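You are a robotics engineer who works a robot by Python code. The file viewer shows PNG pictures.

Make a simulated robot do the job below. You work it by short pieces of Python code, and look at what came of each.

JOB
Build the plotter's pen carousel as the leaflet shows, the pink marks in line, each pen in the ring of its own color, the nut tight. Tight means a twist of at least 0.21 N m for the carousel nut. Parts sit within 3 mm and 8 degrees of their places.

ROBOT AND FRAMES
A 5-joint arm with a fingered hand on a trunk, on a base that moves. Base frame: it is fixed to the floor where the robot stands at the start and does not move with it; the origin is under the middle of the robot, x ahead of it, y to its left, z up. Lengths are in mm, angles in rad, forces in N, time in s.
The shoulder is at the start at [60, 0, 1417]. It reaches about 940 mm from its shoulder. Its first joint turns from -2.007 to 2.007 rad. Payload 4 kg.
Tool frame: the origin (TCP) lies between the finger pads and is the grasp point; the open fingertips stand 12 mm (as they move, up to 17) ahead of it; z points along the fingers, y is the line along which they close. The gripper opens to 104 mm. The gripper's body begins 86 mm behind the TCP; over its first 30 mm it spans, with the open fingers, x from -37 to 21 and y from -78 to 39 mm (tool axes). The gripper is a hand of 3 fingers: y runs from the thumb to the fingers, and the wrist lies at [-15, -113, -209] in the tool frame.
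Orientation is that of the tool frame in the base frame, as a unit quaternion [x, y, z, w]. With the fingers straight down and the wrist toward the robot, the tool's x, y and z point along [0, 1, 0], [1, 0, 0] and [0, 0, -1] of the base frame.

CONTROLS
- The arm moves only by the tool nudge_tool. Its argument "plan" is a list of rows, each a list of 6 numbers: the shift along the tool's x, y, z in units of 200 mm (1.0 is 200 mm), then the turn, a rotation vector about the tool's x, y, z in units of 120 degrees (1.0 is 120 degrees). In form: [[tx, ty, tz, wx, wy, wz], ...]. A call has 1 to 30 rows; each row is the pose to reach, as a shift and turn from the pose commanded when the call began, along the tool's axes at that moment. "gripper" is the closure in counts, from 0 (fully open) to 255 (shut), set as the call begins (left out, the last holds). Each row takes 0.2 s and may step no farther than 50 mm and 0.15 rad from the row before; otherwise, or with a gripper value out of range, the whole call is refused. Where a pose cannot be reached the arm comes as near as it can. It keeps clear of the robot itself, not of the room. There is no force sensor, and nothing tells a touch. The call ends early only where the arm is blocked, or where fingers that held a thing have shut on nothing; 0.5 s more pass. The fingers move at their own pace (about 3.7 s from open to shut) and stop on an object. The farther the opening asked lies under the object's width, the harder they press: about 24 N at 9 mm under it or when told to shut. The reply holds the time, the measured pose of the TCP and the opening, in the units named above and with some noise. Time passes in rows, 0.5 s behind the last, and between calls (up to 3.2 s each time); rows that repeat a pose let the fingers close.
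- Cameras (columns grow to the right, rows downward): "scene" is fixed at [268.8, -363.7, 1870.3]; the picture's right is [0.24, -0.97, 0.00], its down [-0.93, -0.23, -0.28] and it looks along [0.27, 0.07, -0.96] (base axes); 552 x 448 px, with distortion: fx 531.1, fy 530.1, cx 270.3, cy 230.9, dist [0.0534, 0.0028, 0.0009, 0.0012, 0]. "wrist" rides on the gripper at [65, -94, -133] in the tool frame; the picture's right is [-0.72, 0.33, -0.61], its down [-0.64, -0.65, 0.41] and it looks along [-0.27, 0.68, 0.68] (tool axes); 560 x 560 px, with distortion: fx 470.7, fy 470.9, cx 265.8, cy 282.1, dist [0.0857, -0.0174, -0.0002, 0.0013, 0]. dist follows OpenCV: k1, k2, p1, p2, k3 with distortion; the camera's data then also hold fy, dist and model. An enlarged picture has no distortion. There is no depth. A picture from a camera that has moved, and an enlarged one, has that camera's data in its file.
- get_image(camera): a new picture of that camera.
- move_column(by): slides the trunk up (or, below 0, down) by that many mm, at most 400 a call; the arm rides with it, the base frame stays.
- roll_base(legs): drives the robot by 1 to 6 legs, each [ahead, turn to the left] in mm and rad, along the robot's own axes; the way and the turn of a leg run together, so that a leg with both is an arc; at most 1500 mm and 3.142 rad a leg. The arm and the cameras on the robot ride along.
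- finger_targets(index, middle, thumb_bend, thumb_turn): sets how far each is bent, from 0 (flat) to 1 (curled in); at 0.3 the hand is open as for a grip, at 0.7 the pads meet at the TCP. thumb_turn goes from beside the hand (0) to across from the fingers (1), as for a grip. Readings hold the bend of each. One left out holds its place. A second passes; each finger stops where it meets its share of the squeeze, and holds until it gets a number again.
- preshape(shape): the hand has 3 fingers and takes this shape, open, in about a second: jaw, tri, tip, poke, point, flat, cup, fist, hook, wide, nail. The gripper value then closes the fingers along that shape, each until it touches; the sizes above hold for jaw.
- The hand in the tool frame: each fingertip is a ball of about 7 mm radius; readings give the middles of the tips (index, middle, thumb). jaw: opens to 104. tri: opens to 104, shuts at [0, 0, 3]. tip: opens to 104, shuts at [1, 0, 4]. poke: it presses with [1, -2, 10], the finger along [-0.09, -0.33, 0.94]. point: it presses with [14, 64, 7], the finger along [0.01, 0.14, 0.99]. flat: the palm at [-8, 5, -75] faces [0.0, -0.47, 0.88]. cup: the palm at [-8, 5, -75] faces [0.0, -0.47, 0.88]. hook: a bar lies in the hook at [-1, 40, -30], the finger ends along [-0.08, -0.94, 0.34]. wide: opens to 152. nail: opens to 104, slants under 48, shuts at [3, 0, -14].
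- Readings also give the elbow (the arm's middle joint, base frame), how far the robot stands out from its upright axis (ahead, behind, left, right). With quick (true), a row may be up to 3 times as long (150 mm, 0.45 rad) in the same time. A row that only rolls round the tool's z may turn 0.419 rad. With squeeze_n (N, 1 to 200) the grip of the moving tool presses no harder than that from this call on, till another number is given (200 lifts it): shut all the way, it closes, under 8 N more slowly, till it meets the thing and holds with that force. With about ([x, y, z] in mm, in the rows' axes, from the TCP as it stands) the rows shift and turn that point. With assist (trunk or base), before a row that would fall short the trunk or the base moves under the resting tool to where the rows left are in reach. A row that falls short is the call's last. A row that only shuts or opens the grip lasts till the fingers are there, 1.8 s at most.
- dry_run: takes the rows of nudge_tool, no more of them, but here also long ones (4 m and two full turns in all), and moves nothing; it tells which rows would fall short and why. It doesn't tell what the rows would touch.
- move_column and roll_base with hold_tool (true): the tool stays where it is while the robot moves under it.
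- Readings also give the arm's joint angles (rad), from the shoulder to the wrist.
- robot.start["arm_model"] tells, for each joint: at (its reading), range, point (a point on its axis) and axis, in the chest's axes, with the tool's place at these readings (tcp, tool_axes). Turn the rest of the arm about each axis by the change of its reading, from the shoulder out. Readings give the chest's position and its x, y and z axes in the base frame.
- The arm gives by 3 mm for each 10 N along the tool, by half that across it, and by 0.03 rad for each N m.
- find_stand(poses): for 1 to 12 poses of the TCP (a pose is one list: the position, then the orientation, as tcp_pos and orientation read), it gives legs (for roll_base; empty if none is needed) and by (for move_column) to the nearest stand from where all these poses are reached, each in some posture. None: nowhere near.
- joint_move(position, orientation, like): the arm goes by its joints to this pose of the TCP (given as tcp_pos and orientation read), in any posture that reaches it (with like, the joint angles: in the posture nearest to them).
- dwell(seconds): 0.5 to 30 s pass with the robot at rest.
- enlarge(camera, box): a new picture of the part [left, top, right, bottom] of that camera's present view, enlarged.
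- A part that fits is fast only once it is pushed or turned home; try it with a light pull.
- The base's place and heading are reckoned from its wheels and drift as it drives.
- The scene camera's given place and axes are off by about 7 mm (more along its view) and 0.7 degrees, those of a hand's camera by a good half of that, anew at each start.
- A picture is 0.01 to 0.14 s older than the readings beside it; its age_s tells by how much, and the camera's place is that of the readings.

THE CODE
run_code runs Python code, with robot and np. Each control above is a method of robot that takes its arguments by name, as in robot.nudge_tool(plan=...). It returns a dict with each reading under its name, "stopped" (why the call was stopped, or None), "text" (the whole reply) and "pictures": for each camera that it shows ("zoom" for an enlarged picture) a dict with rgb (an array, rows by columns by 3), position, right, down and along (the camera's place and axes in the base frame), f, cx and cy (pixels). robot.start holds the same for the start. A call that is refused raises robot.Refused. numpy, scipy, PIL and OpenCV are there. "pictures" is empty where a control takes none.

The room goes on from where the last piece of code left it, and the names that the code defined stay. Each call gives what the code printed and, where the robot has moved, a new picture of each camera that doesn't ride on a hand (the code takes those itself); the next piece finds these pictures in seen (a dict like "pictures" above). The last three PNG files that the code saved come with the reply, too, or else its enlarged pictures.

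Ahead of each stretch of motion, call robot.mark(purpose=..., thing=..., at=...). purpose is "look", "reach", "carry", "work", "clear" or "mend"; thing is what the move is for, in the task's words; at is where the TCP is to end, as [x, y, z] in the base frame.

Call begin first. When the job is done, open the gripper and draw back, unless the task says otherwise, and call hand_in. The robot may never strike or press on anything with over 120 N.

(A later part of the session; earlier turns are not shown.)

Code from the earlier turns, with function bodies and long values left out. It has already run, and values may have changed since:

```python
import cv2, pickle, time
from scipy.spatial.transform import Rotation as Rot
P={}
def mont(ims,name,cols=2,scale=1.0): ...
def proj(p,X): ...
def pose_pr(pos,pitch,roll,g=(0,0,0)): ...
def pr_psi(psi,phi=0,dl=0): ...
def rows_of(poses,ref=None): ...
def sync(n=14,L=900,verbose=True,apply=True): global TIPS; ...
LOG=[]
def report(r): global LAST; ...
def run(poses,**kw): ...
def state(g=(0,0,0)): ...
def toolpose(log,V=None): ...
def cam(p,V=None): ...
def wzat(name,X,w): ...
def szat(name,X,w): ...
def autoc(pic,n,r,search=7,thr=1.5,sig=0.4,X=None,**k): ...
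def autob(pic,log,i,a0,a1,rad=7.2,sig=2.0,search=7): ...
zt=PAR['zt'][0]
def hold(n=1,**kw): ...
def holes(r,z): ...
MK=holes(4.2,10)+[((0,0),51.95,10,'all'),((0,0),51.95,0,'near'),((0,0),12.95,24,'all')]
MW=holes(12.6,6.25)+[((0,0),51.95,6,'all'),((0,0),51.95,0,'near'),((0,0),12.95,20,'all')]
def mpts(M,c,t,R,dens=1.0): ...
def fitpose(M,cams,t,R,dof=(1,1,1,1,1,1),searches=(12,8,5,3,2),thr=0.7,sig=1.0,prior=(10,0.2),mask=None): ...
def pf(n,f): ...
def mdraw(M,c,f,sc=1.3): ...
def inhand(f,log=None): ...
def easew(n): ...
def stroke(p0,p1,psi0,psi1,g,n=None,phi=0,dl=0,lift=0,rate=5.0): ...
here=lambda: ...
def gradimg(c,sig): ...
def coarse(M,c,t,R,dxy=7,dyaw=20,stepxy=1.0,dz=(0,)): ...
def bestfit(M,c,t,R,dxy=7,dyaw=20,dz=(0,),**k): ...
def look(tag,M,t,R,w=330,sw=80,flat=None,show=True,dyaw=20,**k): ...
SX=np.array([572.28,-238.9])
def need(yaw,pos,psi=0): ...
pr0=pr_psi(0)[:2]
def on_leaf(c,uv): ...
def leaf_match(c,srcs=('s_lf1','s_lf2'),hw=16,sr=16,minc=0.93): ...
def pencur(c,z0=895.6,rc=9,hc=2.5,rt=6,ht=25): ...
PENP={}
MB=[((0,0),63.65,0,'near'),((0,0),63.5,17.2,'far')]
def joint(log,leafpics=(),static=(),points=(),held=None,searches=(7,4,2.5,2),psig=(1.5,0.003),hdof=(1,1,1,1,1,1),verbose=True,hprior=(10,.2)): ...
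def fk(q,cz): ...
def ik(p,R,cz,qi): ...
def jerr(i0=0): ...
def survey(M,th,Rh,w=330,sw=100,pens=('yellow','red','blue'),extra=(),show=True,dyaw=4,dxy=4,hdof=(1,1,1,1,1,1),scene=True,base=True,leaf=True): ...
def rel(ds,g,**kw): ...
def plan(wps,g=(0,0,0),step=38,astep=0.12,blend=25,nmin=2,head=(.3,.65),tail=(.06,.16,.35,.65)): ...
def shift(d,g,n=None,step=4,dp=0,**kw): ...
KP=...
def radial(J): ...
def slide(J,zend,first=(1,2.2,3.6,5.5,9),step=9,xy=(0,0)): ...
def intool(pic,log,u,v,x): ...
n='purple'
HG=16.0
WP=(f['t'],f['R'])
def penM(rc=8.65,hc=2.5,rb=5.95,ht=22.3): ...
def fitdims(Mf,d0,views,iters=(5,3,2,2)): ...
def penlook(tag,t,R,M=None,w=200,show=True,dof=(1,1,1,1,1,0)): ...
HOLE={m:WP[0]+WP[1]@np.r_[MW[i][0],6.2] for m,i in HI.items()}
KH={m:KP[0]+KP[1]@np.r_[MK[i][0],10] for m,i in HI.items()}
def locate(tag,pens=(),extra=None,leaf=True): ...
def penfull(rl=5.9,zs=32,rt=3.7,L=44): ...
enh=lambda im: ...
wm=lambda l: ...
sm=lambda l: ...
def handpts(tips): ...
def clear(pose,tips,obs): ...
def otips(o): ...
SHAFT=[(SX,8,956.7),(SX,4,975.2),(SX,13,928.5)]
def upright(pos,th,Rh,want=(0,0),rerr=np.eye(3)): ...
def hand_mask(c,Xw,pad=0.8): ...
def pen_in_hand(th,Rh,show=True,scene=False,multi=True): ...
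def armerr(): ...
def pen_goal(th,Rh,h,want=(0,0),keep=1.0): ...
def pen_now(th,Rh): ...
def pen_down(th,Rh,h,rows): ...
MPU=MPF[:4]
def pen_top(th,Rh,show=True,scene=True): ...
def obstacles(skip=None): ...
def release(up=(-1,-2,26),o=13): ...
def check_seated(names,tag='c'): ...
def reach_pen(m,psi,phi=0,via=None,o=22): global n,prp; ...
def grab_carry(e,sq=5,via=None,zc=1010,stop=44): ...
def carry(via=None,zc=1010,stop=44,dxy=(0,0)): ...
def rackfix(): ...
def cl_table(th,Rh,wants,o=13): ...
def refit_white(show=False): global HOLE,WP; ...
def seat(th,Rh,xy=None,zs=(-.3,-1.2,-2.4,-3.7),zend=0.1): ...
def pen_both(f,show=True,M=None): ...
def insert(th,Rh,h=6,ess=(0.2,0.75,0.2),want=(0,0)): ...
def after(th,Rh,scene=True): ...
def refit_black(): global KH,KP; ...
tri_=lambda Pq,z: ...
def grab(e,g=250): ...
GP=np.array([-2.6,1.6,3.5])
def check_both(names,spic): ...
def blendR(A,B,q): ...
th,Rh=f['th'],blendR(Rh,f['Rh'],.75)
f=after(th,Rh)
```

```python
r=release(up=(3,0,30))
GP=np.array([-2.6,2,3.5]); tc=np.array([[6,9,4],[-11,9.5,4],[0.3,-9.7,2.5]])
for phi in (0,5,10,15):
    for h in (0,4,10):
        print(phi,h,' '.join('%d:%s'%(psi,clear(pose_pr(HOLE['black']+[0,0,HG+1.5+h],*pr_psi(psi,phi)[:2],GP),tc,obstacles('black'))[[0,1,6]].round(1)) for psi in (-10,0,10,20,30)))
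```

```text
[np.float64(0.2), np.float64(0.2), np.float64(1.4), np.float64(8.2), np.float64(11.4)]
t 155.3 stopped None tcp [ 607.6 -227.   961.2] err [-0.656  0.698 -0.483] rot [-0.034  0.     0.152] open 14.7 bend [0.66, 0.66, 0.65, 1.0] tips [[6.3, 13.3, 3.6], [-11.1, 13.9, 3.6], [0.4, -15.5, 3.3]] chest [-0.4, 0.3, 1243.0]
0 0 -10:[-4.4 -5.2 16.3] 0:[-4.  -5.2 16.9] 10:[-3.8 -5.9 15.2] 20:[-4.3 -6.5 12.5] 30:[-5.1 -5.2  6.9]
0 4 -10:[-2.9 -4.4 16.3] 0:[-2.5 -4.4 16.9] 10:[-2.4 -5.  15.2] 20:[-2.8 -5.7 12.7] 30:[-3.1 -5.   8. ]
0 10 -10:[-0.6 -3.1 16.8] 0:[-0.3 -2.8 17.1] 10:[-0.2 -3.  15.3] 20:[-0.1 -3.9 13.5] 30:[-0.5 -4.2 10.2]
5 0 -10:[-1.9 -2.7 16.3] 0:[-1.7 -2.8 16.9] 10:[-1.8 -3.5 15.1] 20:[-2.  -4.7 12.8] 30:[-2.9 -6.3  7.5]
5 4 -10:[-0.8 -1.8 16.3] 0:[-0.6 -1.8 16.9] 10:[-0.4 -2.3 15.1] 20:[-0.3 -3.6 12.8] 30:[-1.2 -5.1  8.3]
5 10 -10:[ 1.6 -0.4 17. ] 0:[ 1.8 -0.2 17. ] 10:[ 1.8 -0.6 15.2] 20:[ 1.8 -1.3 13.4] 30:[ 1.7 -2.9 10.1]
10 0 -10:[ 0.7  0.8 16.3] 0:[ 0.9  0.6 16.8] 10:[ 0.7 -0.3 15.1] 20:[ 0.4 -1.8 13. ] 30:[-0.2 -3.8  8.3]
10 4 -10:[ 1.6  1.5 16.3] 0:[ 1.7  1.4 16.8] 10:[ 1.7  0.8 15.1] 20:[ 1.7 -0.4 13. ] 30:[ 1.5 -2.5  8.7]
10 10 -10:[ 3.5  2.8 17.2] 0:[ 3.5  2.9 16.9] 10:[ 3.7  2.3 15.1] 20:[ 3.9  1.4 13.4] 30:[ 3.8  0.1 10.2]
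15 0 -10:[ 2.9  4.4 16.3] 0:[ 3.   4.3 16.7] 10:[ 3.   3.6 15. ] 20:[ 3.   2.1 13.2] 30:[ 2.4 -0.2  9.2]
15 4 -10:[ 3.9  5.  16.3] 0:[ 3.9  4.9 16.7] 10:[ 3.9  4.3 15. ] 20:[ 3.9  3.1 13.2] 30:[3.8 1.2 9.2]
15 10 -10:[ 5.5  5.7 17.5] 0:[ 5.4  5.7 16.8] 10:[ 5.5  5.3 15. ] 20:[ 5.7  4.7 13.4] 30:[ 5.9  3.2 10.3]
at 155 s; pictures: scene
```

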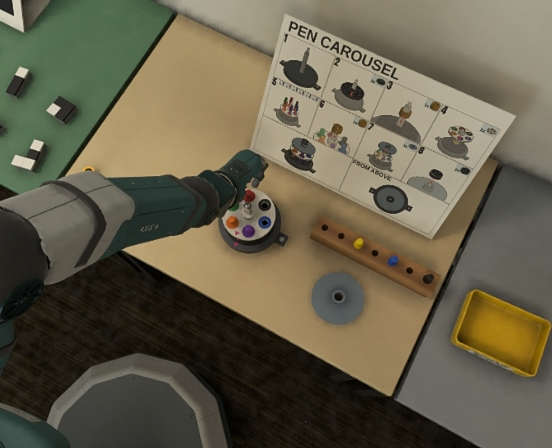

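```python
GP=np.array([-2.3,1.4,3.5])
for phi in (6,8,9,10):
    T=pose_pr(PENP['black']+[0,-2,HG],*pr_psi(-3,phi)[:2],GP)[:2]; print(phi,ik(*T,1242.3,[.8,1.2,.9,.3,0]),robot.dry_run(plan=rows_of(plan([[*(PENP['black']+[0,-2,HG]),*pr_psi(-3,phi)[:2]]],GP)))['text'][:90])
```

```text
6 [0.924 1.37  0.701 0.529 0.065] every row is in reach
fingertips at the last pose, as now bent (base frame): [[545.0, -604
8 [0.924 1.413 0.605 0.617 0.065] every row is in reach
fingertips at the last pose, as now bent (base frame): [[545.0, -604
9 [0.924 1.44  0.546 0.666 0.065] every row is in reach
fingertips at the last pose, as now bent (base frame): [[545.0, -604
10 [0.924 1.475 0.473 0.722 0.065] every row is in reach
fingertips at the last pose, as now bent (base frame): [[545.0, -604
at 155 s; pictures: scene
```

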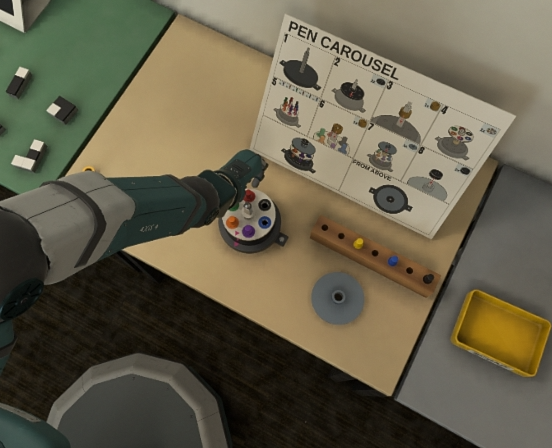

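```python
st=state(GP)
e=reach_pen('black',-3,9.5,via=[[st[0]+3,st[1],1003,*st[3:]],[596,-310,1003,*pr0]])
refit_white(); P['s_k4']=P['s_k']
```

```text
[np.float64(12.3), np.float64(17.6), np.float64(23.1), np.float64(36.6), np.float64(60.6), np.float64(87.6), np.float64(84.1), np.float64(63.7), np.float64(54.1), np.float64(52.3), np.float64(44.7), np.float64(42.3), np.float64(36.4), np.float64(20.5), np.float64(7.2), np.float64(5.0), np.float64(5.0), np.float64(5.0)]
t 159.1 stopped None tcp [ 531.7 -595.9  915.5] err [-0.46   0.378 -1.55 ] rot [-0.026  0.24   0.161] open 23.6 bend [0.62, 0.62, 0.61, 1.0] tips [[5.8, 17.7, 4.4], [-11.1, 18.2, 3.4], [0.4, -19.1, 2.7]] chest [-0.5, 0.2, 1243.0]
true-cmd [-0.562  1.57  -0.857] +- [0.07 0.23 0.34] rot [0.013 0.128 0.092] meas-cmd [-0.46   0.378 -1.55 ] inl 87 88
correction [ 1.268 -0.468  0.854] in tool [ 0.815  0.942 -1.002]
white [ 571.794 -239.193  908.4  ] yaw 164.24 tilt [0.079 0.054] 435 462 0.26
at 159 s; pictures: scene, a.png
```

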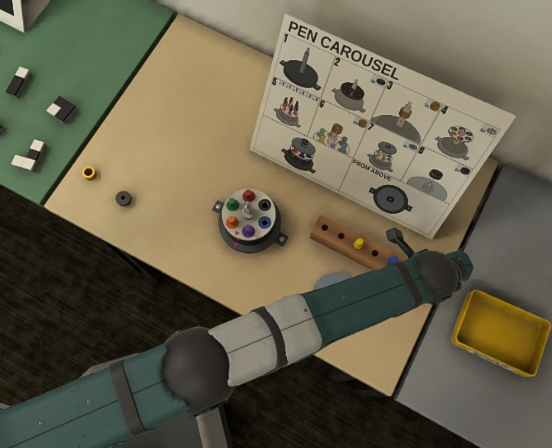

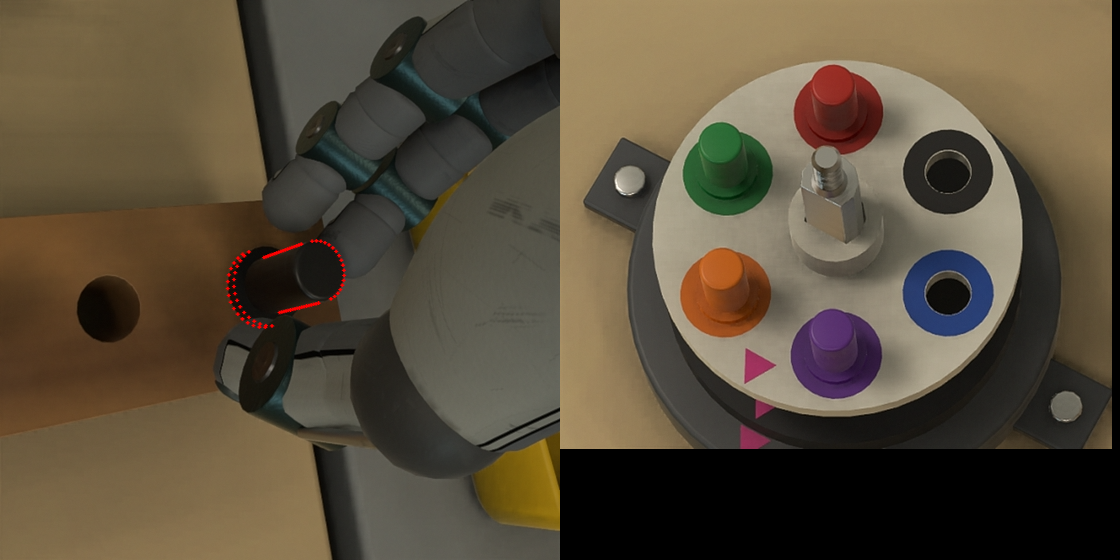

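```python
grab(e*.9+[0,0,.4])
sync(apply=False); pp,R=toolpose(len(LOG)-1); f=pen_top(GP-R.T@[0,0,HG],R.T,scene=False); tp=(TIPS-f['th'])@f['Rh']; print(f['th']+f['Rh']@[0,0,HG],np.hypot(tp[:,0],tp[:,1]),tp[:,2])
mont([enh(mdraw(MPU,cam('wq'),f))],'a.png',cols=1)
```

```text
t 160.4 stopped None tcp [ 532.3 -597.2  916.6] err [-1.    -0.501 -1.619] rot [-0.102  0.098  0.104] open 9.3 bend [0.69, 0.68, 0.66, 1.0] tips [[6.2, 9.2, 2.3], [-10.9, 10.5, 3.9], [-0.4, -9.3, 2.1]] chest [-0.5, 0.1, 1243.0]
sync d [-0.31   0.077  0.051] [ 0.015 -0.028  0.055] rms 0.24 tips [[5.9, 10.2, 3.0], [-11.1, 11.1, 4.0], [-0.0, -9.9, 1.9]]
top [ 531.295 -599.266  897.183] yaw 0.01 tilt [ 0.178 -1.598] 31 37 0.36
in-hand shift [-0.362  0.354  0.416] collar-hole [ -65.552 -334.358  -17.406] tip-lower hole [ -66.661 -333.948  -20.679]
[-2.869  2.147  3.851] [11.914 12.054 11.982] [15.858 14.49  19.681]
at 160 s; pictures: scene, a.png
```

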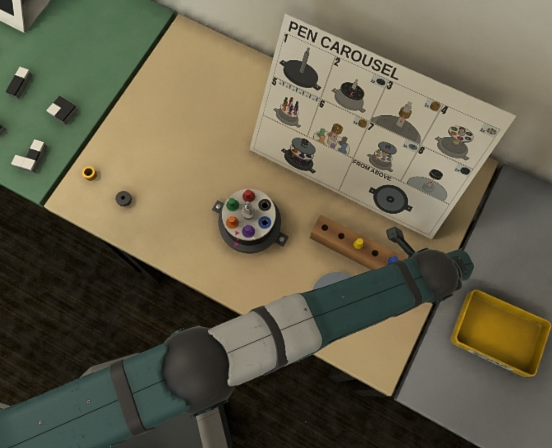

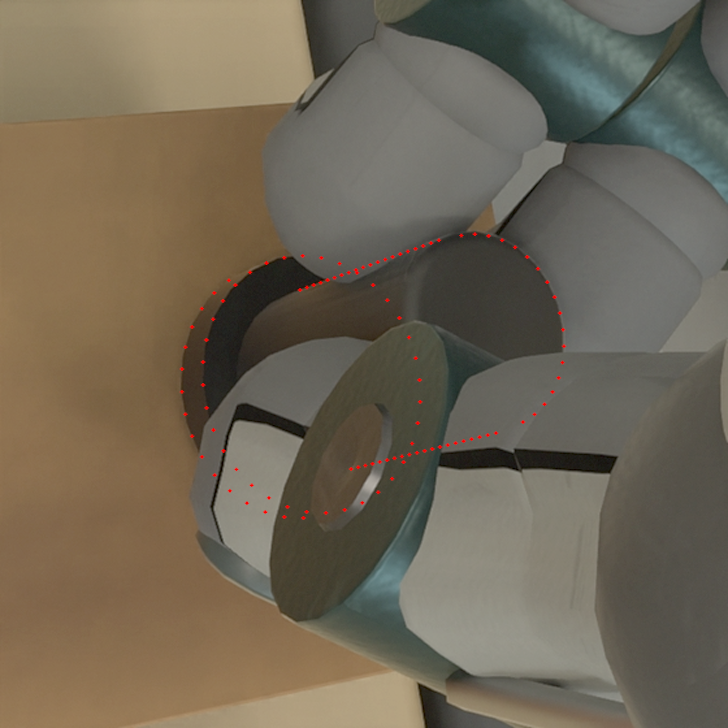

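```python
GP=np.array([-2.7,2.0,3.5])
f=carry(zc=1002,stop=48); f=pen_both(f); th,Rh=f['th'],f['Rh']; cl_table(th,Rh,[(0,0)])
check_both(['red'],'s_k4')
```

```text
hand [50, 53, 62, 76, 81, 76, 72, 73, 74, 72, 75, 87, 103, 81, 57, 37, 23, 17, 15, 14]
pen [62, 62, 62, 57, 38, 26, 26, 26, 26, 26, 31, 58, 85, 78, 52, 29, 18, 17, 17, 17]
t 164.8 stopped None tcp [ 597.1 -261.4  982.8] err [0.116 1.274 0.339] rot [ 0.14   0.112 -0.089] open 8.8 bend [0.7, 0.68, 0.67, 1.0] tips [[6.6, 8.7, 2.9], [-10.2, 10.1, 2.9], [-0.4, -9.3, 2.1]] chest [-0.7, 0.4, 1243.0]
true-cmd [0.084 1.011 0.835] +- [0.05 0.03 0.1 ] rot [ 0.14   0.117 -0.055] meas-cmd [0.116 1.274 0.339] inl 699 699
pen (wrist) [ 595.922 -264.291  963.498] yaw 0.03 tilt [ 2.331 -2.032] 101 121 0.45
grip [-3.11   1.835  3.468] r [11.905 10.891 11.221] z [15.981 15.458 18.703]
collar-hole [-0.925  0.617 48.908] tip-lower hole [-3.518  1.326 45.677]
pen (both) [ 596.115 -264.749  962.562] yaw 0.05 tilt [ 2.688 -2.437] 188 247 0.54
grip [-3.477  2.529  4.297] r [11.863 10.211 11.914] z [16.92  16.458 19.502] collar-hole [-0.732  0.16  47.972] tip-lower hole [-3.571  1.148 44.763]
(0, 0) [149.099   2.085]
   0 [-1.8 -2.7  4.2 32.2 39.4 35.3 15.6] [-5.  -4.6 -0.2 28.6 35.7 33.  18.4]
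   4 [-0.8 -1.7  6.5 33.8 40.9 36.3 15.6] [-3.9 -4.   2.9 30.  37.1 33.8 18.4]
   10 [ 1.6 -0.3 11.  36.2 43.3 38.  15.8] [-2.2 -2.7  8.3 32.2 39.2 35.1 18.7]
   15 [ 3.5  1.1 15.3 38.2 45.4 39.4 17. ] [-0.5 -1.9 13.1 34.  41.  36.2 19.4]
   20 [ 5.5  2.4 19.8 40.2 47.4 40.8 19.1] [ 1.1 -0.9 17.9 35.8 42.8 37.6 21.1]
   30 [ 9.5  5.8 29.2 44.5 51.5 44.9 25.3] [ 4.9  2.  27.7 40.2 46.8 41.9 26.4]
red collar-hole [-0.558  0.372  0.127] tilt [-0.376  0.341] 176 205
at 165 s; pictures: scene, a.png, b.png
```

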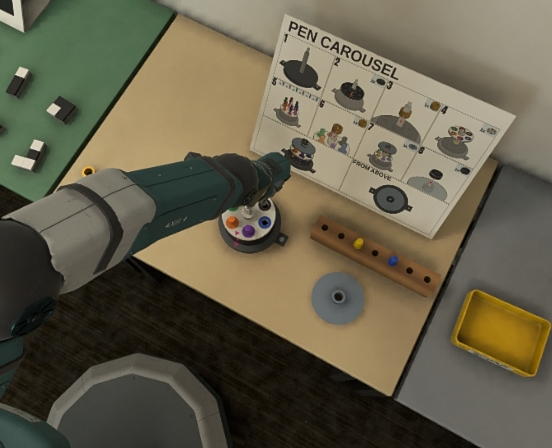

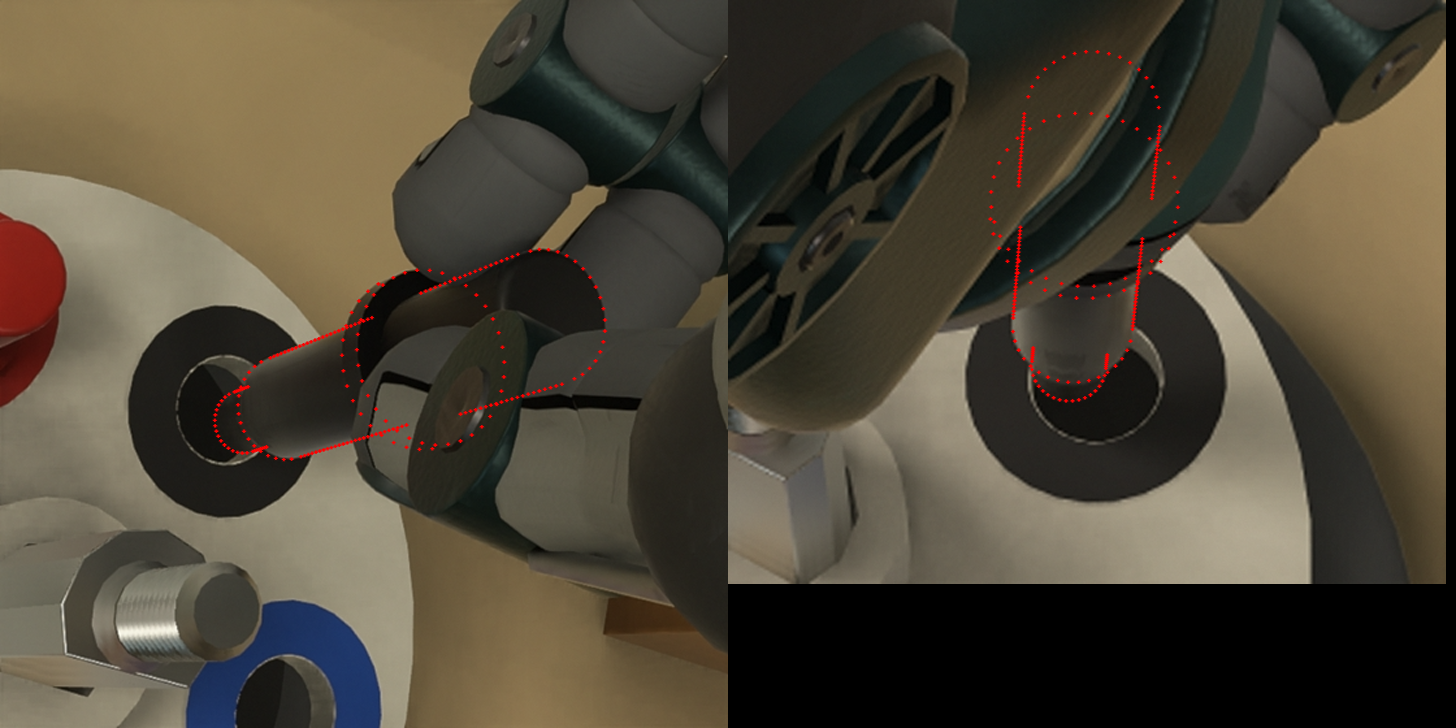

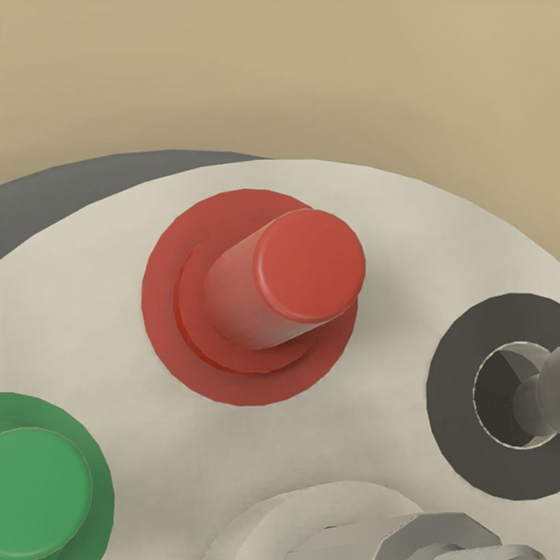

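```python
Rh=blendR(Rh,Rh,0); th=th+[.15,-.3,-.4]
y=upright(HOLE[n],th,Rh,(.15,-.2)); ess=np.array([.4,.8,.5]); mid=(HOLE[n][:2]+KH[n][:2])/2
gq=th+Rh@[0,0,17]; st=state(gq); g_=np.r_[mid-ess[:2],0,y]; path=[]
hs=[46.5,43,39.5,35.5,31,26,21,17,13.5,10.5,8,6.5]; ph=[0,0,0,0,0,0,.5,2,3.7,5.2,6,6]
for i,(h,p_) in enumerate(zip(hs,ph)):
    x=st+(g_-st)*min(1,(i+1)/3); x[2]=HOLE[n][2]-ess[2]+17+h; path.append(pose_pr(x[:3],x[3]+np.radians(p_),x[4],gq)[:2])
cl=[round(clear(p_,np.array(LAST['fingertips']),obstacles(n)).min(),1) for p_ in path]; print(cl); assert min(cl)>1.5
r=run(path); f=after(th,Rh,scene=False)
tp=(sync(apply=False)-f['th'])@f['Rh']; print(f['th']+f['Rh']@[0,0,HG],np.hypot(tp[:,0],tp[:,1]),tp[:,2])
mont([enh(mdraw(MPU,cam('wq'),f)),enh(cv2.resize(P['wq']['rgb'],None,fx=1.3,fy=1.3)),enh(mdraw(MPU,cam('sq'),f)),enh(P['wbq']['rgb'])],'a.png')
```

```text
[np.float64(13.3), np.float64(11.7), np.float64(9.9), np.float64(8.3), np.float64(6.6), np.float64(4.6), np.float64(3.5), np.float64(3.4), np.float64(3.3), np.float64(3.7), np.float64(3.6), np.float64(3.2)]
t 167.6 stopped None tcp [ 597.7 -261.9  940.8] err [ 0.415 -0.083 -0.134] rot [-0.061 -0.141 -0.065] open 7.3 bend [0.7, 0.68, 0.67, 1.0] tips [[5.9, 7.8, 4.2], [-10.2, 10.1, 2.9], [-0.8, -10.1, 2.3]] chest [-0.5, 0.2, 1243.0]
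white [ 571.622 -238.632  908.4  ] yaw 163.81 tilt [0.08  0.054] 274 317 0.28
true-cmd [-0.012 -0.062  0.036] +- [0.03 0.04 0.09] rot [-0.009 -0.127  0.015] meas-cmd [ 0.415 -0.083 -0.134] inl 557 557
predicted collar-hole [-1.132 -0.016  6.132] tip-lower hole [-6.155  1.71   3.068]
top [ 596.451 -266.369  916.62 ] yaw 1.73 tilt [ 3.093 -4.755] 25 28 0.37
in-hand shift [-1.114  2.677  3.597] collar-hole [-0.035 -1.839  2.03 ] tip-lower hole [-3.514  1.126 -1.064]
sync d [ 0.149  0.171 -0.113] [0.022 0.005 0.054] rms 0.26 tips [[6.0, 7.8, 4.0], [-10.9, 9.8, 3.0], [-1.0, -10.0, 2.1]]
[-5.186  4.611  7.533] [11.802  7.982 14.467] [18.787 20.011 23.138]
at 168 s; pictures: scene, a.png
```

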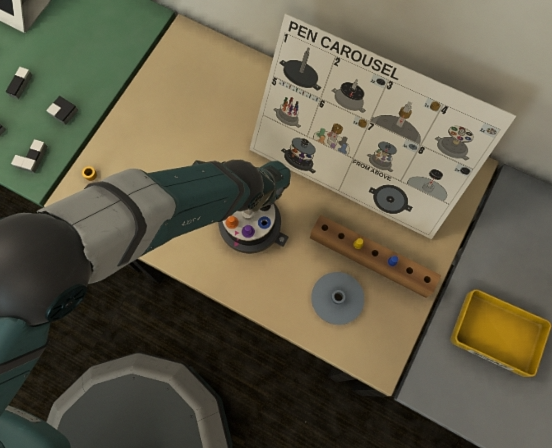

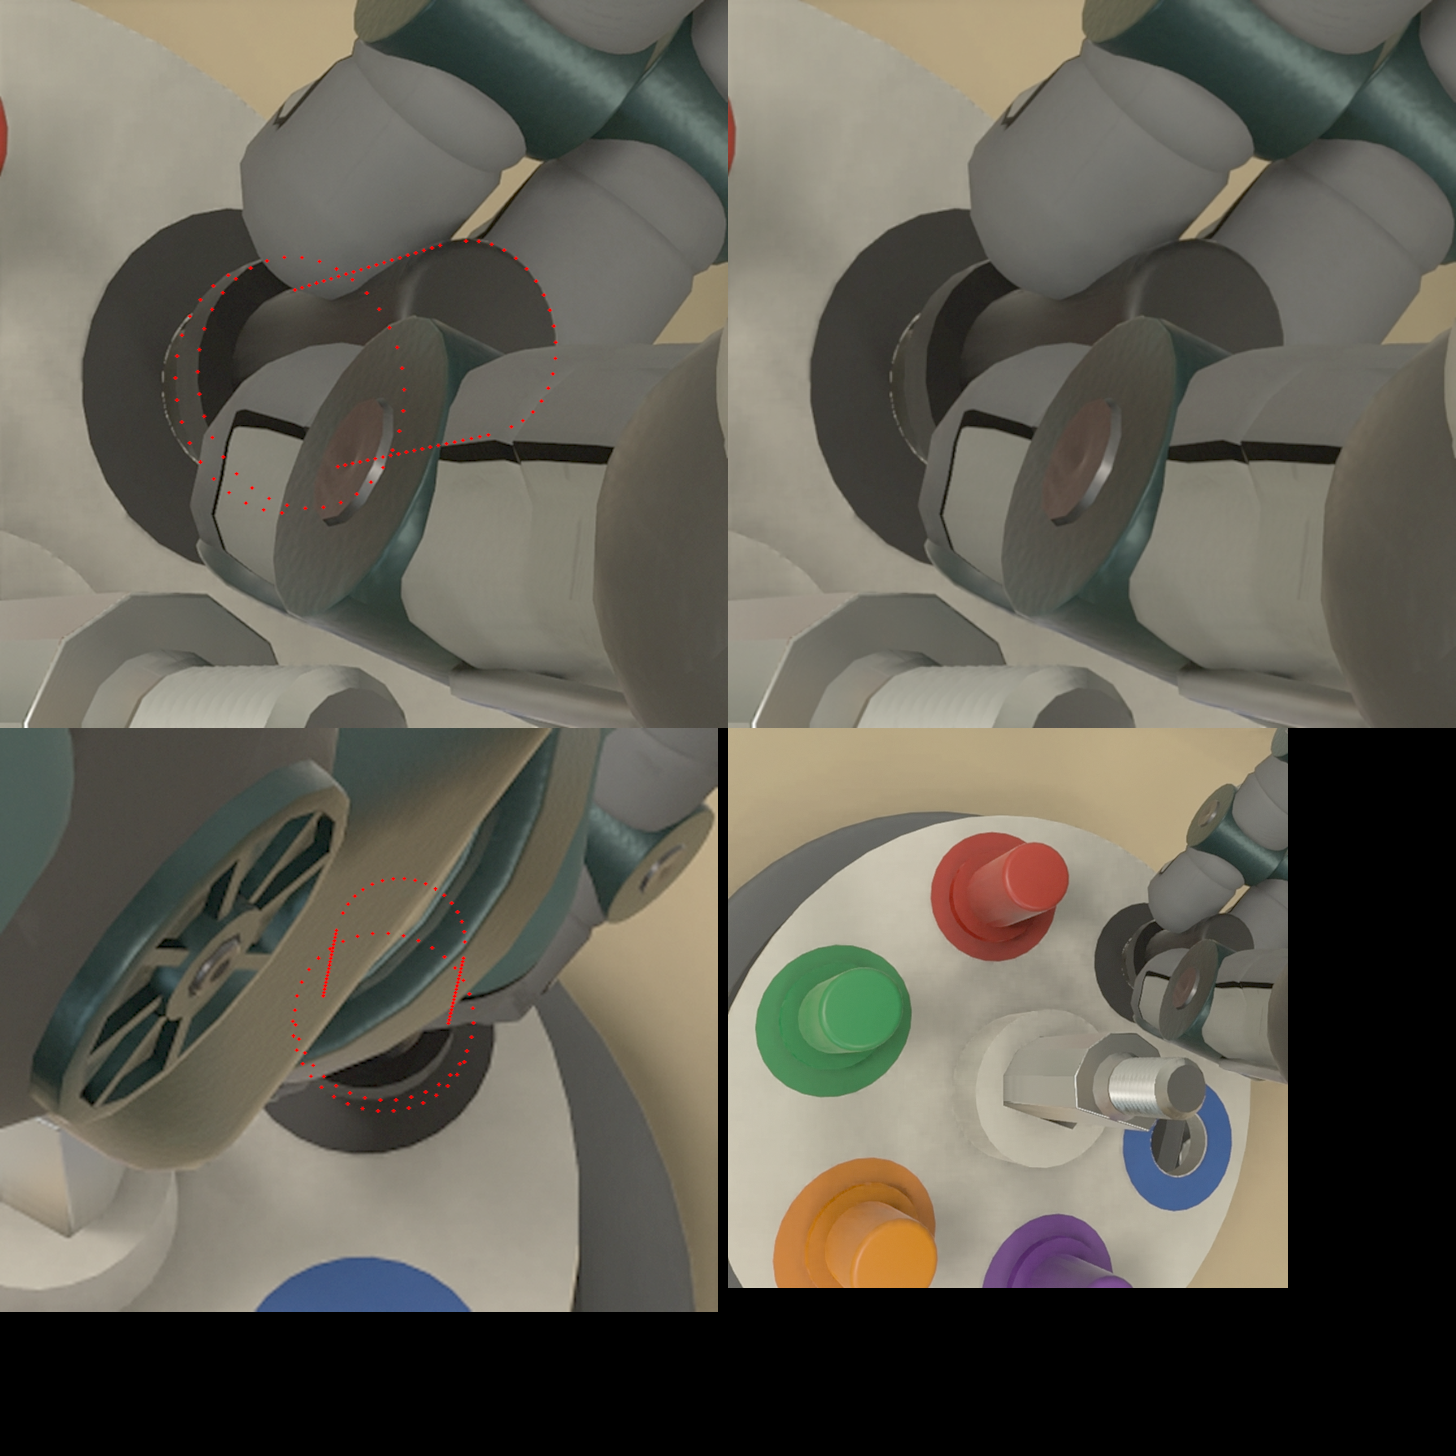

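```python
def mask2(c,Xw):
    ok=hand_mask(c,Xw,pad=0.2)
    if 'cmd' not in c:
        uv=proj(c,Xw)*1.3; a,b=SLINE; ok=(uv[:,1]>a[1]+(uv[:,0]-a[0])*(b[1]-a[1])/(b[0]-a[0])+8)
    return ok
SLINE=((300,1078-728),(445,1022-728))
def top2(th,Rh):
    pp,R=toolpose(len(LOG)-1); t=pp+R@th; Rp=R@Rh; fs=[]
    for q in (0,.3,.6,.9):
        R2=blendR(Rp,Rot.align_vectors([[0,0,1]],[Rp[:,2]])[0].as_matrix()@Rp,q); g_=t+Rp[:,2]*17
        f=fitpose(MPU,[cam('wq'),cam('sq')],g_-17*R2[:,2],R2,dof=(1,1,1,1,1,0),searches=(7,4,2.5,2),prior=(.5,.05),mask=mask2,thr=.4); f['th'],f['Rh']=inhand(f); fs.append(f)
        tp=(TIPS-f['th'])@f['Rh']; pf('top',f); print('   collar-hole',f['t']-HOLE[n],'tip',f['t']-39*f['R'][:,2]-KH[n],np.hypot(tp[:,0],tp[:,1]))
    f=max(fs,key=lambda q:q['n']); mont([enh(mdraw(MPU,cam('wq'),f)),enh(mdraw(MPU,cam('sq'),f))],'a.png'); return f
import warnings; warnings.filterwarnings('ignore')
f=top2(th,Rh)
pf('white 6dof',fitpose(MW[:8],[cam('s_k'),cam('wbq')],*WP,searches=(4,2.5,2),mask=hand_mask))
```

```text
top [ 595.962 -264.887  920.361] yaw 1.5 tilt [ 2.391 -1.428] 46 58 0.36
   collar-hole [-0.523 -0.357  5.771] tip [-3.498  0.302  3.029] [10.949 10.846 11.742]
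top [ 595.973 -264.885  920.358] yaw 1.5 tilt [ 2.306 -1.489] 47 58 0.39
   collar-hole [-0.513 -0.355  5.768] tip [-3.43   0.345  3.024] [10.967 10.836 11.74 ]
top [ 595.991 -264.887  920.334] yaw 1.5 tilt [ 2.27  -1.526] 48 58 0.42
   collar-hole [-0.494 -0.357  5.745] tip [-3.387  0.368  3.001] [10.965 10.821 11.756]
top [ 595.968 -264.885  920.358] yaw 1.49 tilt [ 2.338 -1.472] 47 58 0.39
   collar-hole [-0.517 -0.355  5.768] tip [-3.456  0.334  3.025] [10.961 10.839 11.742]
white 6dof [ 571.627 -238.62   908.414] yaw 163.84 tilt [ 0.066 -0.019] 534 592 0.34
at 168 s; pictures: a.png
```

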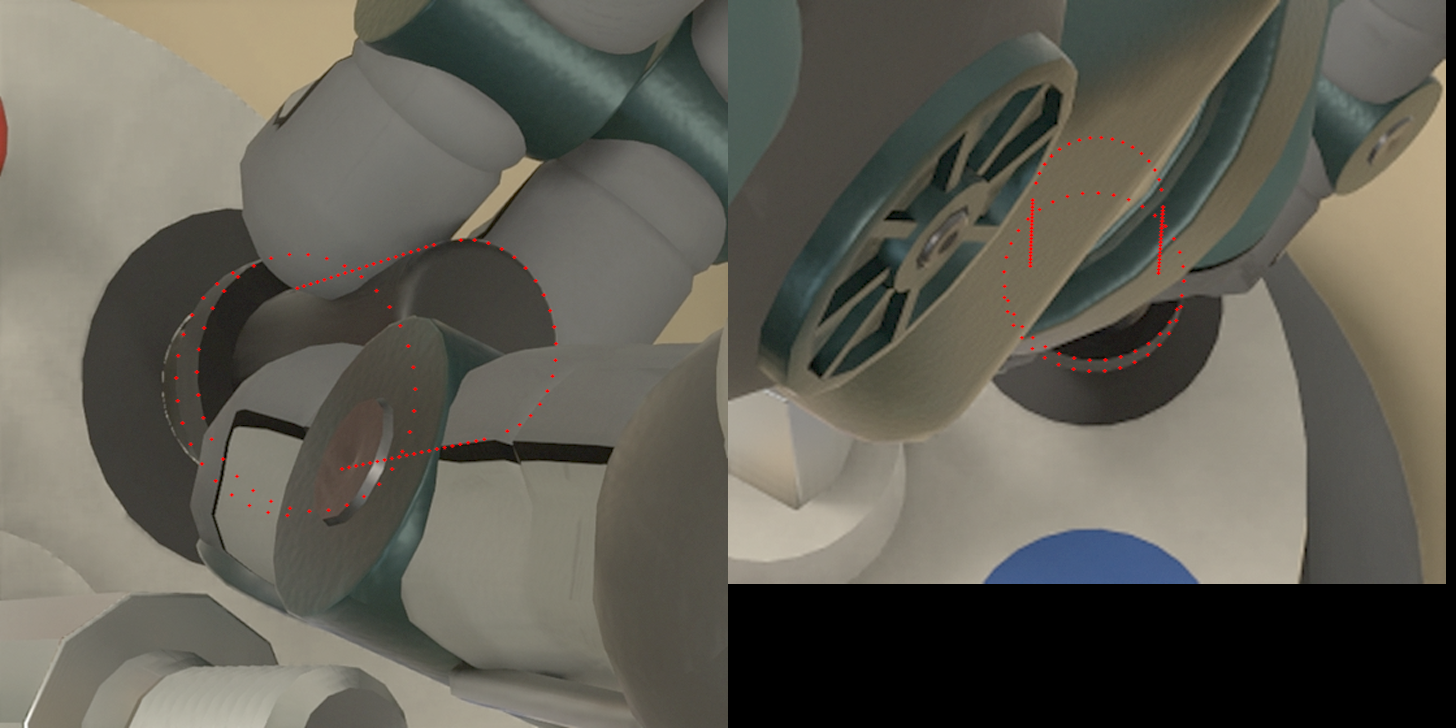

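```python
def aim_tip(th,Rh,want,h,rows=(.4,.8,1)):
    pp,R,re=armerr(); gt=th-Rh@[0,0,39]; tip=pp+R@gt; st=state(gt); y=upright(HOLE[n],th,Rh,want,re)
    d=np.r_[(KH[n]-tip)[:2],HOLE[n][2]+h-39-tip[2],y-st[3:]]; print('tip corr',d[:3],np.degrees(d[3:]))
    path=[pose_pr((st+d*q)[:3],*(st+d*q)[3:],gt)[:2] for q in rows]
    print([clear(p_,np.array(LAST['fingertips']),SHAFT).round(1) for p_ in path]); return run(path)
th,Rh=f['th'],f['Rh']
r=aim_tip(th,Rh,(.3,-.5),4.8)
def after2(th,Rh):
    refit_white(); locate('q',pens=(),extra=[(MW,*WP),(MK[6:8],*KP),(MB,np.r_[SX,zt],np.eye(3))]); pen_now(th,Rh)
    pp,R=toolpose(len(LOG)-1); t=pp+R@th; wzat('wq',t+[0,0,10],130); szat('sq',t,36); sync(apply=False)
after2(th,Rh); f=top2(th,Rh)
```

```text
tip corr [ 3.387 -0.368 -0.989] [-2.223  0.004]
[array([2.3, 2.5, 8.4]), array([1.9, 1.8, 8.1]), array([1.7, 1.5, 7.9])]
t 168.5 stopped None tcp [ 598.4 -262.3  940.3] err [-0.215 -1.184  0.333] rot [ 0.105 -0.135 -0.235] open 7.2 bend [0.7, 0.68, 0.67, 1.0] tips [[5.9, 7.8, 4.2], [-10.2, 10.1, 2.9], [-0.8, -10.1, 2.3]] chest [-0.6, 0.3, 1243.0]
white [ 571.628 -238.628  908.4  ] yaw 163.96 tilt [0.08  0.054] 272 304 0.28
true-cmd [-0.079 -0.018  0.951] +- [0.03 0.04 0.09] rot [ 0.105 -0.064 -0.123] meas-cmd [-0.215 -1.184  0.333] inl 548 548
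predicted collar-hole [ 1.386 -0.005  5.712] tip-lower hole [-0.142  0.17   2.427]
sync d [ 0.155  0.131 -0.021] [ 0.027 -0.009  0.047] rms 0.29 tips [[6.1, 8.1, 4.2], [-11.0, 10.0, 3.1], [-1.0, -10.0, 1.9]]
top [ 597.151 -264.406  920.234] yaw 1.48 tilt [ 3.244 -1.177] 47 59 0.47
   collar-hole [0.596 0.06  5.645] tip [-2.89   0.612  2.927] [11.283 10.958 11.995]
top [ 597.15  -264.405  920.235] yaw 1.48 tilt [ 3.245 -1.181] 48 59 0.49
   collar-hole [0.596 0.061 5.645] tip [-2.892  0.616  2.928] [11.283 10.958 11.995]
top [ 597.151 -264.405  920.235] yaw 1.48 tilt [ 3.243 -1.179] 48 59 0.5
   collar-hole [0.596 0.061 5.645] tip [-2.889  0.614  2.928] [11.283 10.958 11.994]
top [ 597.151 -264.405  920.235] yaw 1.49 tilt [ 3.242 -1.181] 47 59 0.48
   collar-hole [0.597 0.061 5.645] tip [-2.888  0.616  2.927] [11.283 10.958 11.995]
at 169 s; pictures: scene, a.png
```

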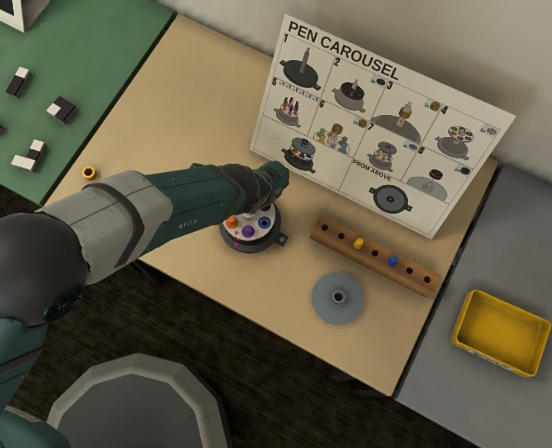

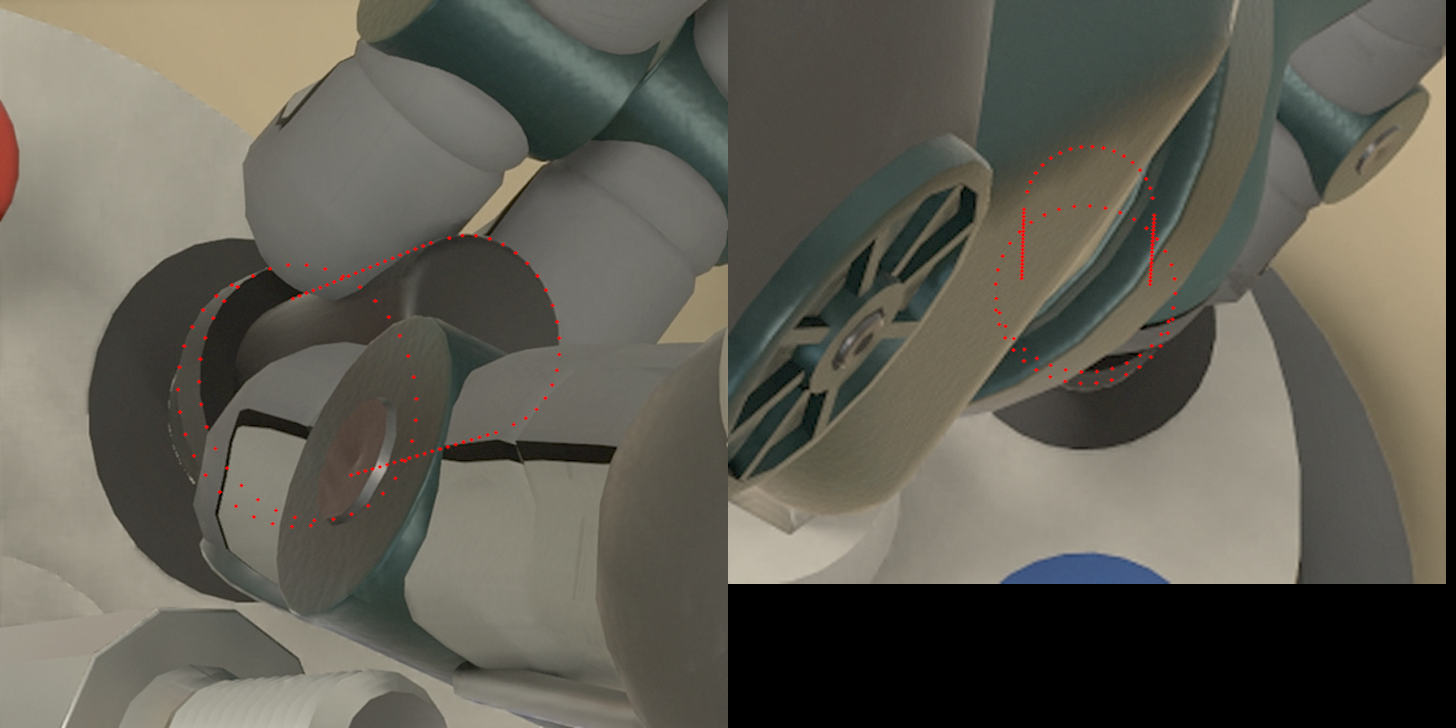

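```python
th,Rh=f['th'],f['Rh']
r=aim_tip(th,Rh,(.2,-.5),4.0)
after2(th,Rh); SLINE=((340,375),(440,330)); f=top2(th,Rh)
```

```text
tip corr [ 2.892 -0.616 -1.716] [-3.02   1.591]
[array([0.9, 0.5, 7.3]), array([ 0.1, -0.4,  6.7]), array([-0.2, -0.9,  6.3])]
t 169.4 stopped None tcp [ 597.1 -262.1  939.5] err [-1.33  -1.065  1.174] rot [-0.092 -0.183 -0.035] open 7.2 bend [0.7, 0.68, 0.67, 1.0] tips [[5.9, 7.8, 4.2], [-10.2, 10.1, 2.9], [-0.8, -10.1, 2.3]] chest [-0.6, 0.3, 1243.0]
white [ 571.616 -238.623  908.4  ] yaw 164.2 tilt [0.079 0.054] 251 275 0.31
true-cmd [-0.891 -0.209  1.111] +- [0.03 0.04 0.09] rot [-0.032 -0.11  -0.017] meas-cmd [-1.33  -1.065  1.174] inl 538 538
predicted collar-hole [ 0.527 -0.449  4.168] tip-lower hole [-0.761 -0.337  0.881]
sync d [ 0.109  0.078 -0.137] [ 0.024 -0.015  0.04 ] rms 0.28 tips [[5.9, 8.1, 4.1], [-11.0, 10.0, 3.0], [-1.0, -9.9, 2.0]]
top [ 596.807 -264.436  919.024] yaw 0.07 tilt [ 1.156 -1.127] 36 39 0.45
   collar-hole [ 0.155 -0.081  4.434] tip [-1.812  0.548  1.661] [11.05  11.141 11.883]
top [ 596.807 -264.436  919.024] yaw 0.07 tilt [ 1.156 -1.127] 36 39 0.45
   collar-hole [ 0.155 -0.08   4.434] tip [-1.812  0.548  1.661] [11.05  11.141 11.882]
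top [ 596.819 -264.474  918.939] yaw 0.08 tilt [ 1.201 -1.194] 38 41 0.45
   collar-hole [ 0.167 -0.119  4.349] tip [-1.832  0.555  1.578] [11.053 11.078 11.945]
top [ 596.819 -264.474  918.94 ] yaw 0.08 tilt [ 1.2   -1.194] 38 41 0.45
   collar-hole [ 0.166 -0.118  4.35 ] tip [-1.831  0.556  1.579] [11.053 11.078 11.944]
at 169 s; pictures: scene, a.png
```

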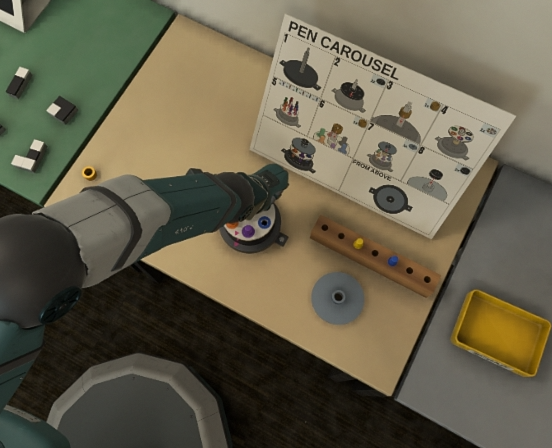

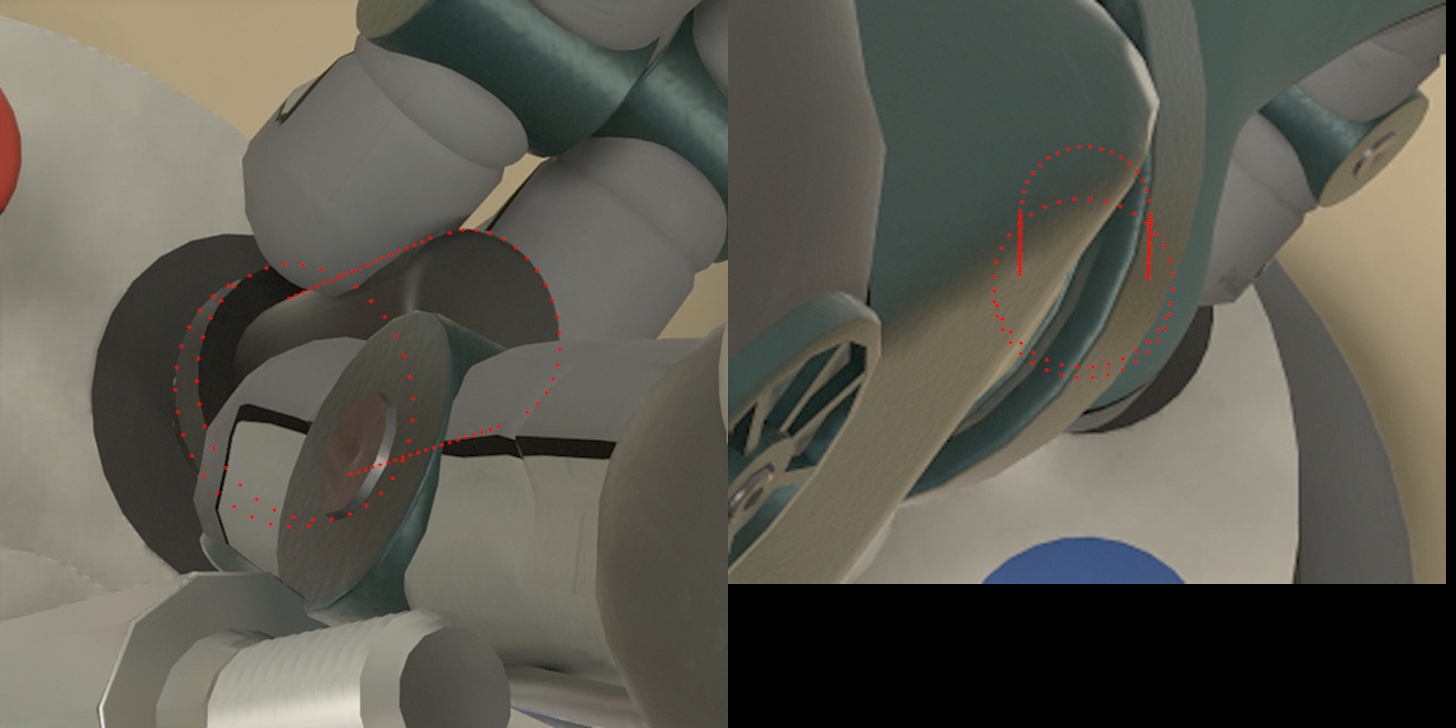

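```python
th,Rh=f['th'],f['Rh']
r=rel([[1.2,-.3,-.2],[2.0,-.5,-.5]],th)
after2(th,Rh); SLINE=((340,900),(440,900)); f=top2(th,Rh)
```

```text
t 170.3 stopped None tcp [ 600.5 -261.3  937.5] err [ 0.073  0.235 -0.326] rot [ 0.008 -0.127 -0.083] open 6.2 bend [0.7, 0.68, 0.68, 1.0] tips [[5.9, 7.8, 4.2], [-10.2, 10.1, 2.9], [-0.4, -8.9, 3.0]] chest [-0.6, 0.3, 1243.0]
white [ 572.492 -239.168  908.4  ] yaw 165.46 tilt [0.078 0.056] 247 282 0.29
true-cmd [-0.388  0.018  0.596] +- [0.03 0.04 0.09] rot [ 0.027 -0.07  -0.02 ] meas-cmd [ 0.073  0.235 -0.326] inl 526 526
predicted collar-hole [ 1.219 -0.383  3.332] tip-lower hole [0.619 0.354 0.062]
sync d [ 0.054  0.146 -0.253] [ 0.02  -0.018  0.039] rms 0.29 tips [[6.0, 8.0, 4.0], [-10.9, 10.0, 3.0], [-0.1, -9.0, 3.0]]
top [ 599.225 -264.695  917.63 ] yaw 0.12 tilt [ 2.747 -1.277] 30 34 0.36
   collar-hole [ 1.137 -0.353  3.04 ] tip [-0.477  0.391  0.306] [10.849 10.958 11.587]
top [ 599.253 -264.741  917.544] yaw 0.13 tilt [ 2.725 -1.342] 31 34 0.38
   collar-hole [ 1.165 -0.399  2.954] tip [-0.435  0.39   0.221] [10.857 10.887 11.654]
top [ 599.236 -264.709  917.6  ] yaw 0.13 tilt [ 2.722 -1.319] 31 34 0.39
   collar-hole [ 1.147 -0.367  3.011] tip [-0.45   0.406  0.277] [10.857 10.931 11.61 ]
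top [ 599.244 -264.724  917.573] yaw 0.14 tilt [ 2.723 -1.33 ] 31 34 0.39
   collar-hole [ 1.156 -0.382  2.984] tip [-0.442  0.398  0.25 ] [10.857 10.91  11.631]
at 170 s; pictures: scene, a.png
```

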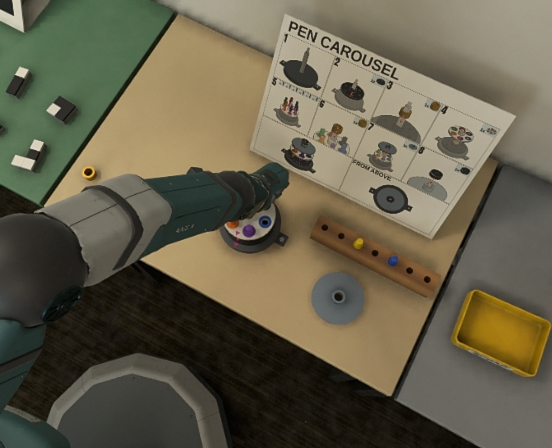

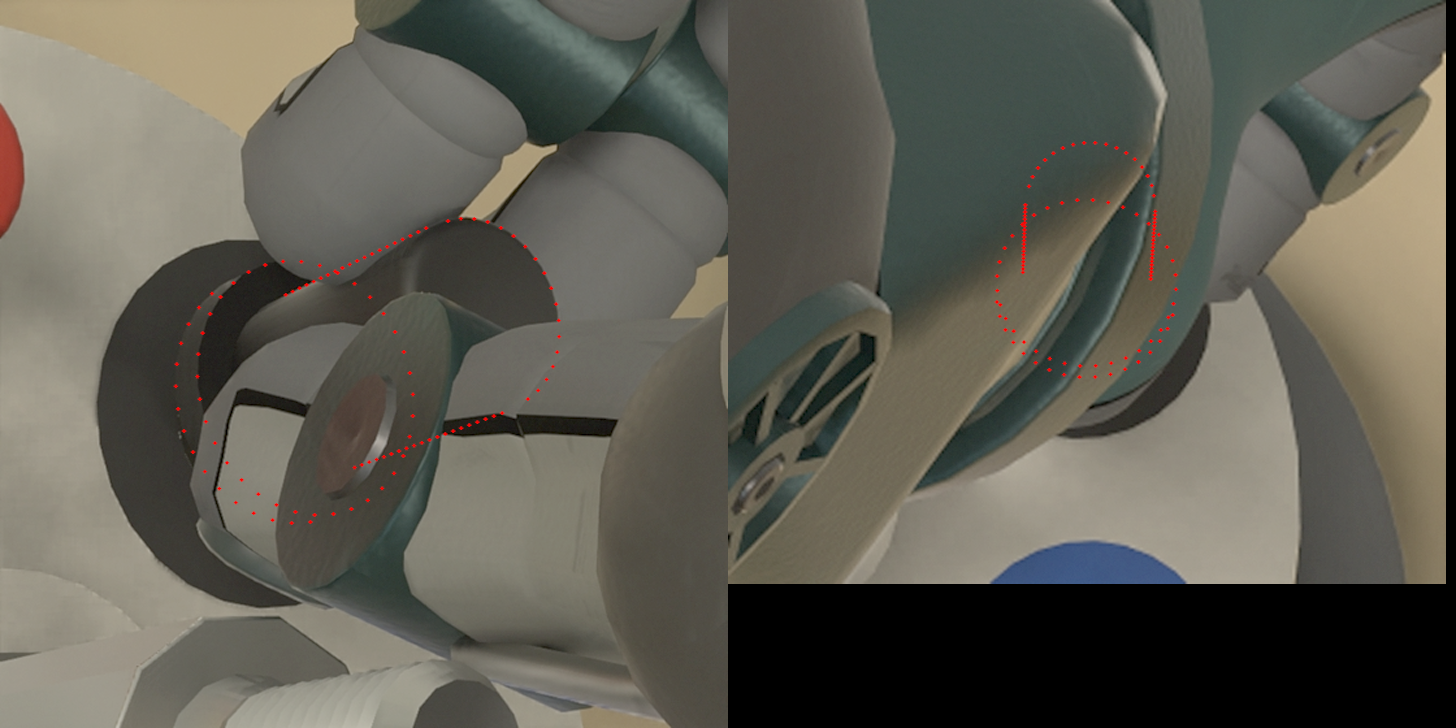

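```python
th,Rh=f['th'],f['Rh']
r=rel([[0,0,-.8],[0,0,-1.7],[-.1,0,-2.5]],th)
after2(th,Rh); f=top2(th,Rh)
```

```text
t 171.1 stopped None tcp [ 600.4 -262.4  936.2] err [ 0.073 -0.865  0.874] rot [ 0.008 -0.127 -0.079] open 6.1 bend [0.7, 0.68, 0.68, 1.0] tips [[5.9, 7.8, 4.2], [-10.2, 10.1, 2.9], [-0.4, -8.9, 3.0]] chest [-0.5, 0.3, 1243.0]
white [ 572.501 -239.15   908.4  ] yaw 165.57 tilt [0.078 0.056] 253 284 0.31
true-cmd [-0.31   0.252  0.459] +- [0.03 0.04 0.09] rot [ 0.008 -0.068 -0.017] meas-cmd [ 0.073 -0.865  0.874] inl 525 525
predicted collar-hole [ 1.085 -0.238  0.318] tip-lower hole [-0.482  0.615 -2.915]
sync d [ 0.142  0.175 -0.271] [ 0.019 -0.014  0.038] rms 0.26 tips [[6.1, 8.3, 4.1], [-10.9, 10.0, 3.1], [0.0, -9.1, 3.0]]
top [ 599.178 -264.41   915.015] yaw 0.12 tilt [ 2.819 -1.302] 31 35 0.4
   collar-hole [ 1.032 -0.133  0.426] tip [-0.574  0.693 -2.305] [10.997 11.03  11.709]
top [ 599.215 -264.508  914.812] yaw 0.13 tilt [ 2.913 -1.422] 30 34 0.4
   collar-hole [ 1.069 -0.231  0.222] tip [-0.601  0.676 -2.504] [10.993 10.878 11.864]
top [ 599.236 -264.562  914.697] yaw 0.14 tilt [ 2.949 -1.516] 30 34 0.4
   collar-hole [ 1.091 -0.285  0.108] tip [-0.604  0.687 -2.615] [10.998 10.787 11.955]
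top [ 599.248 -264.588  914.644] yaw 0.14 tilt [ 2.959 -1.557] 30 34 0.4
   collar-hole [ 1.103 -0.311  0.054] tip [-0.599  0.689 -2.668] [11.001 10.745 11.996]
at 171 s; pictures: scene, a.png
```

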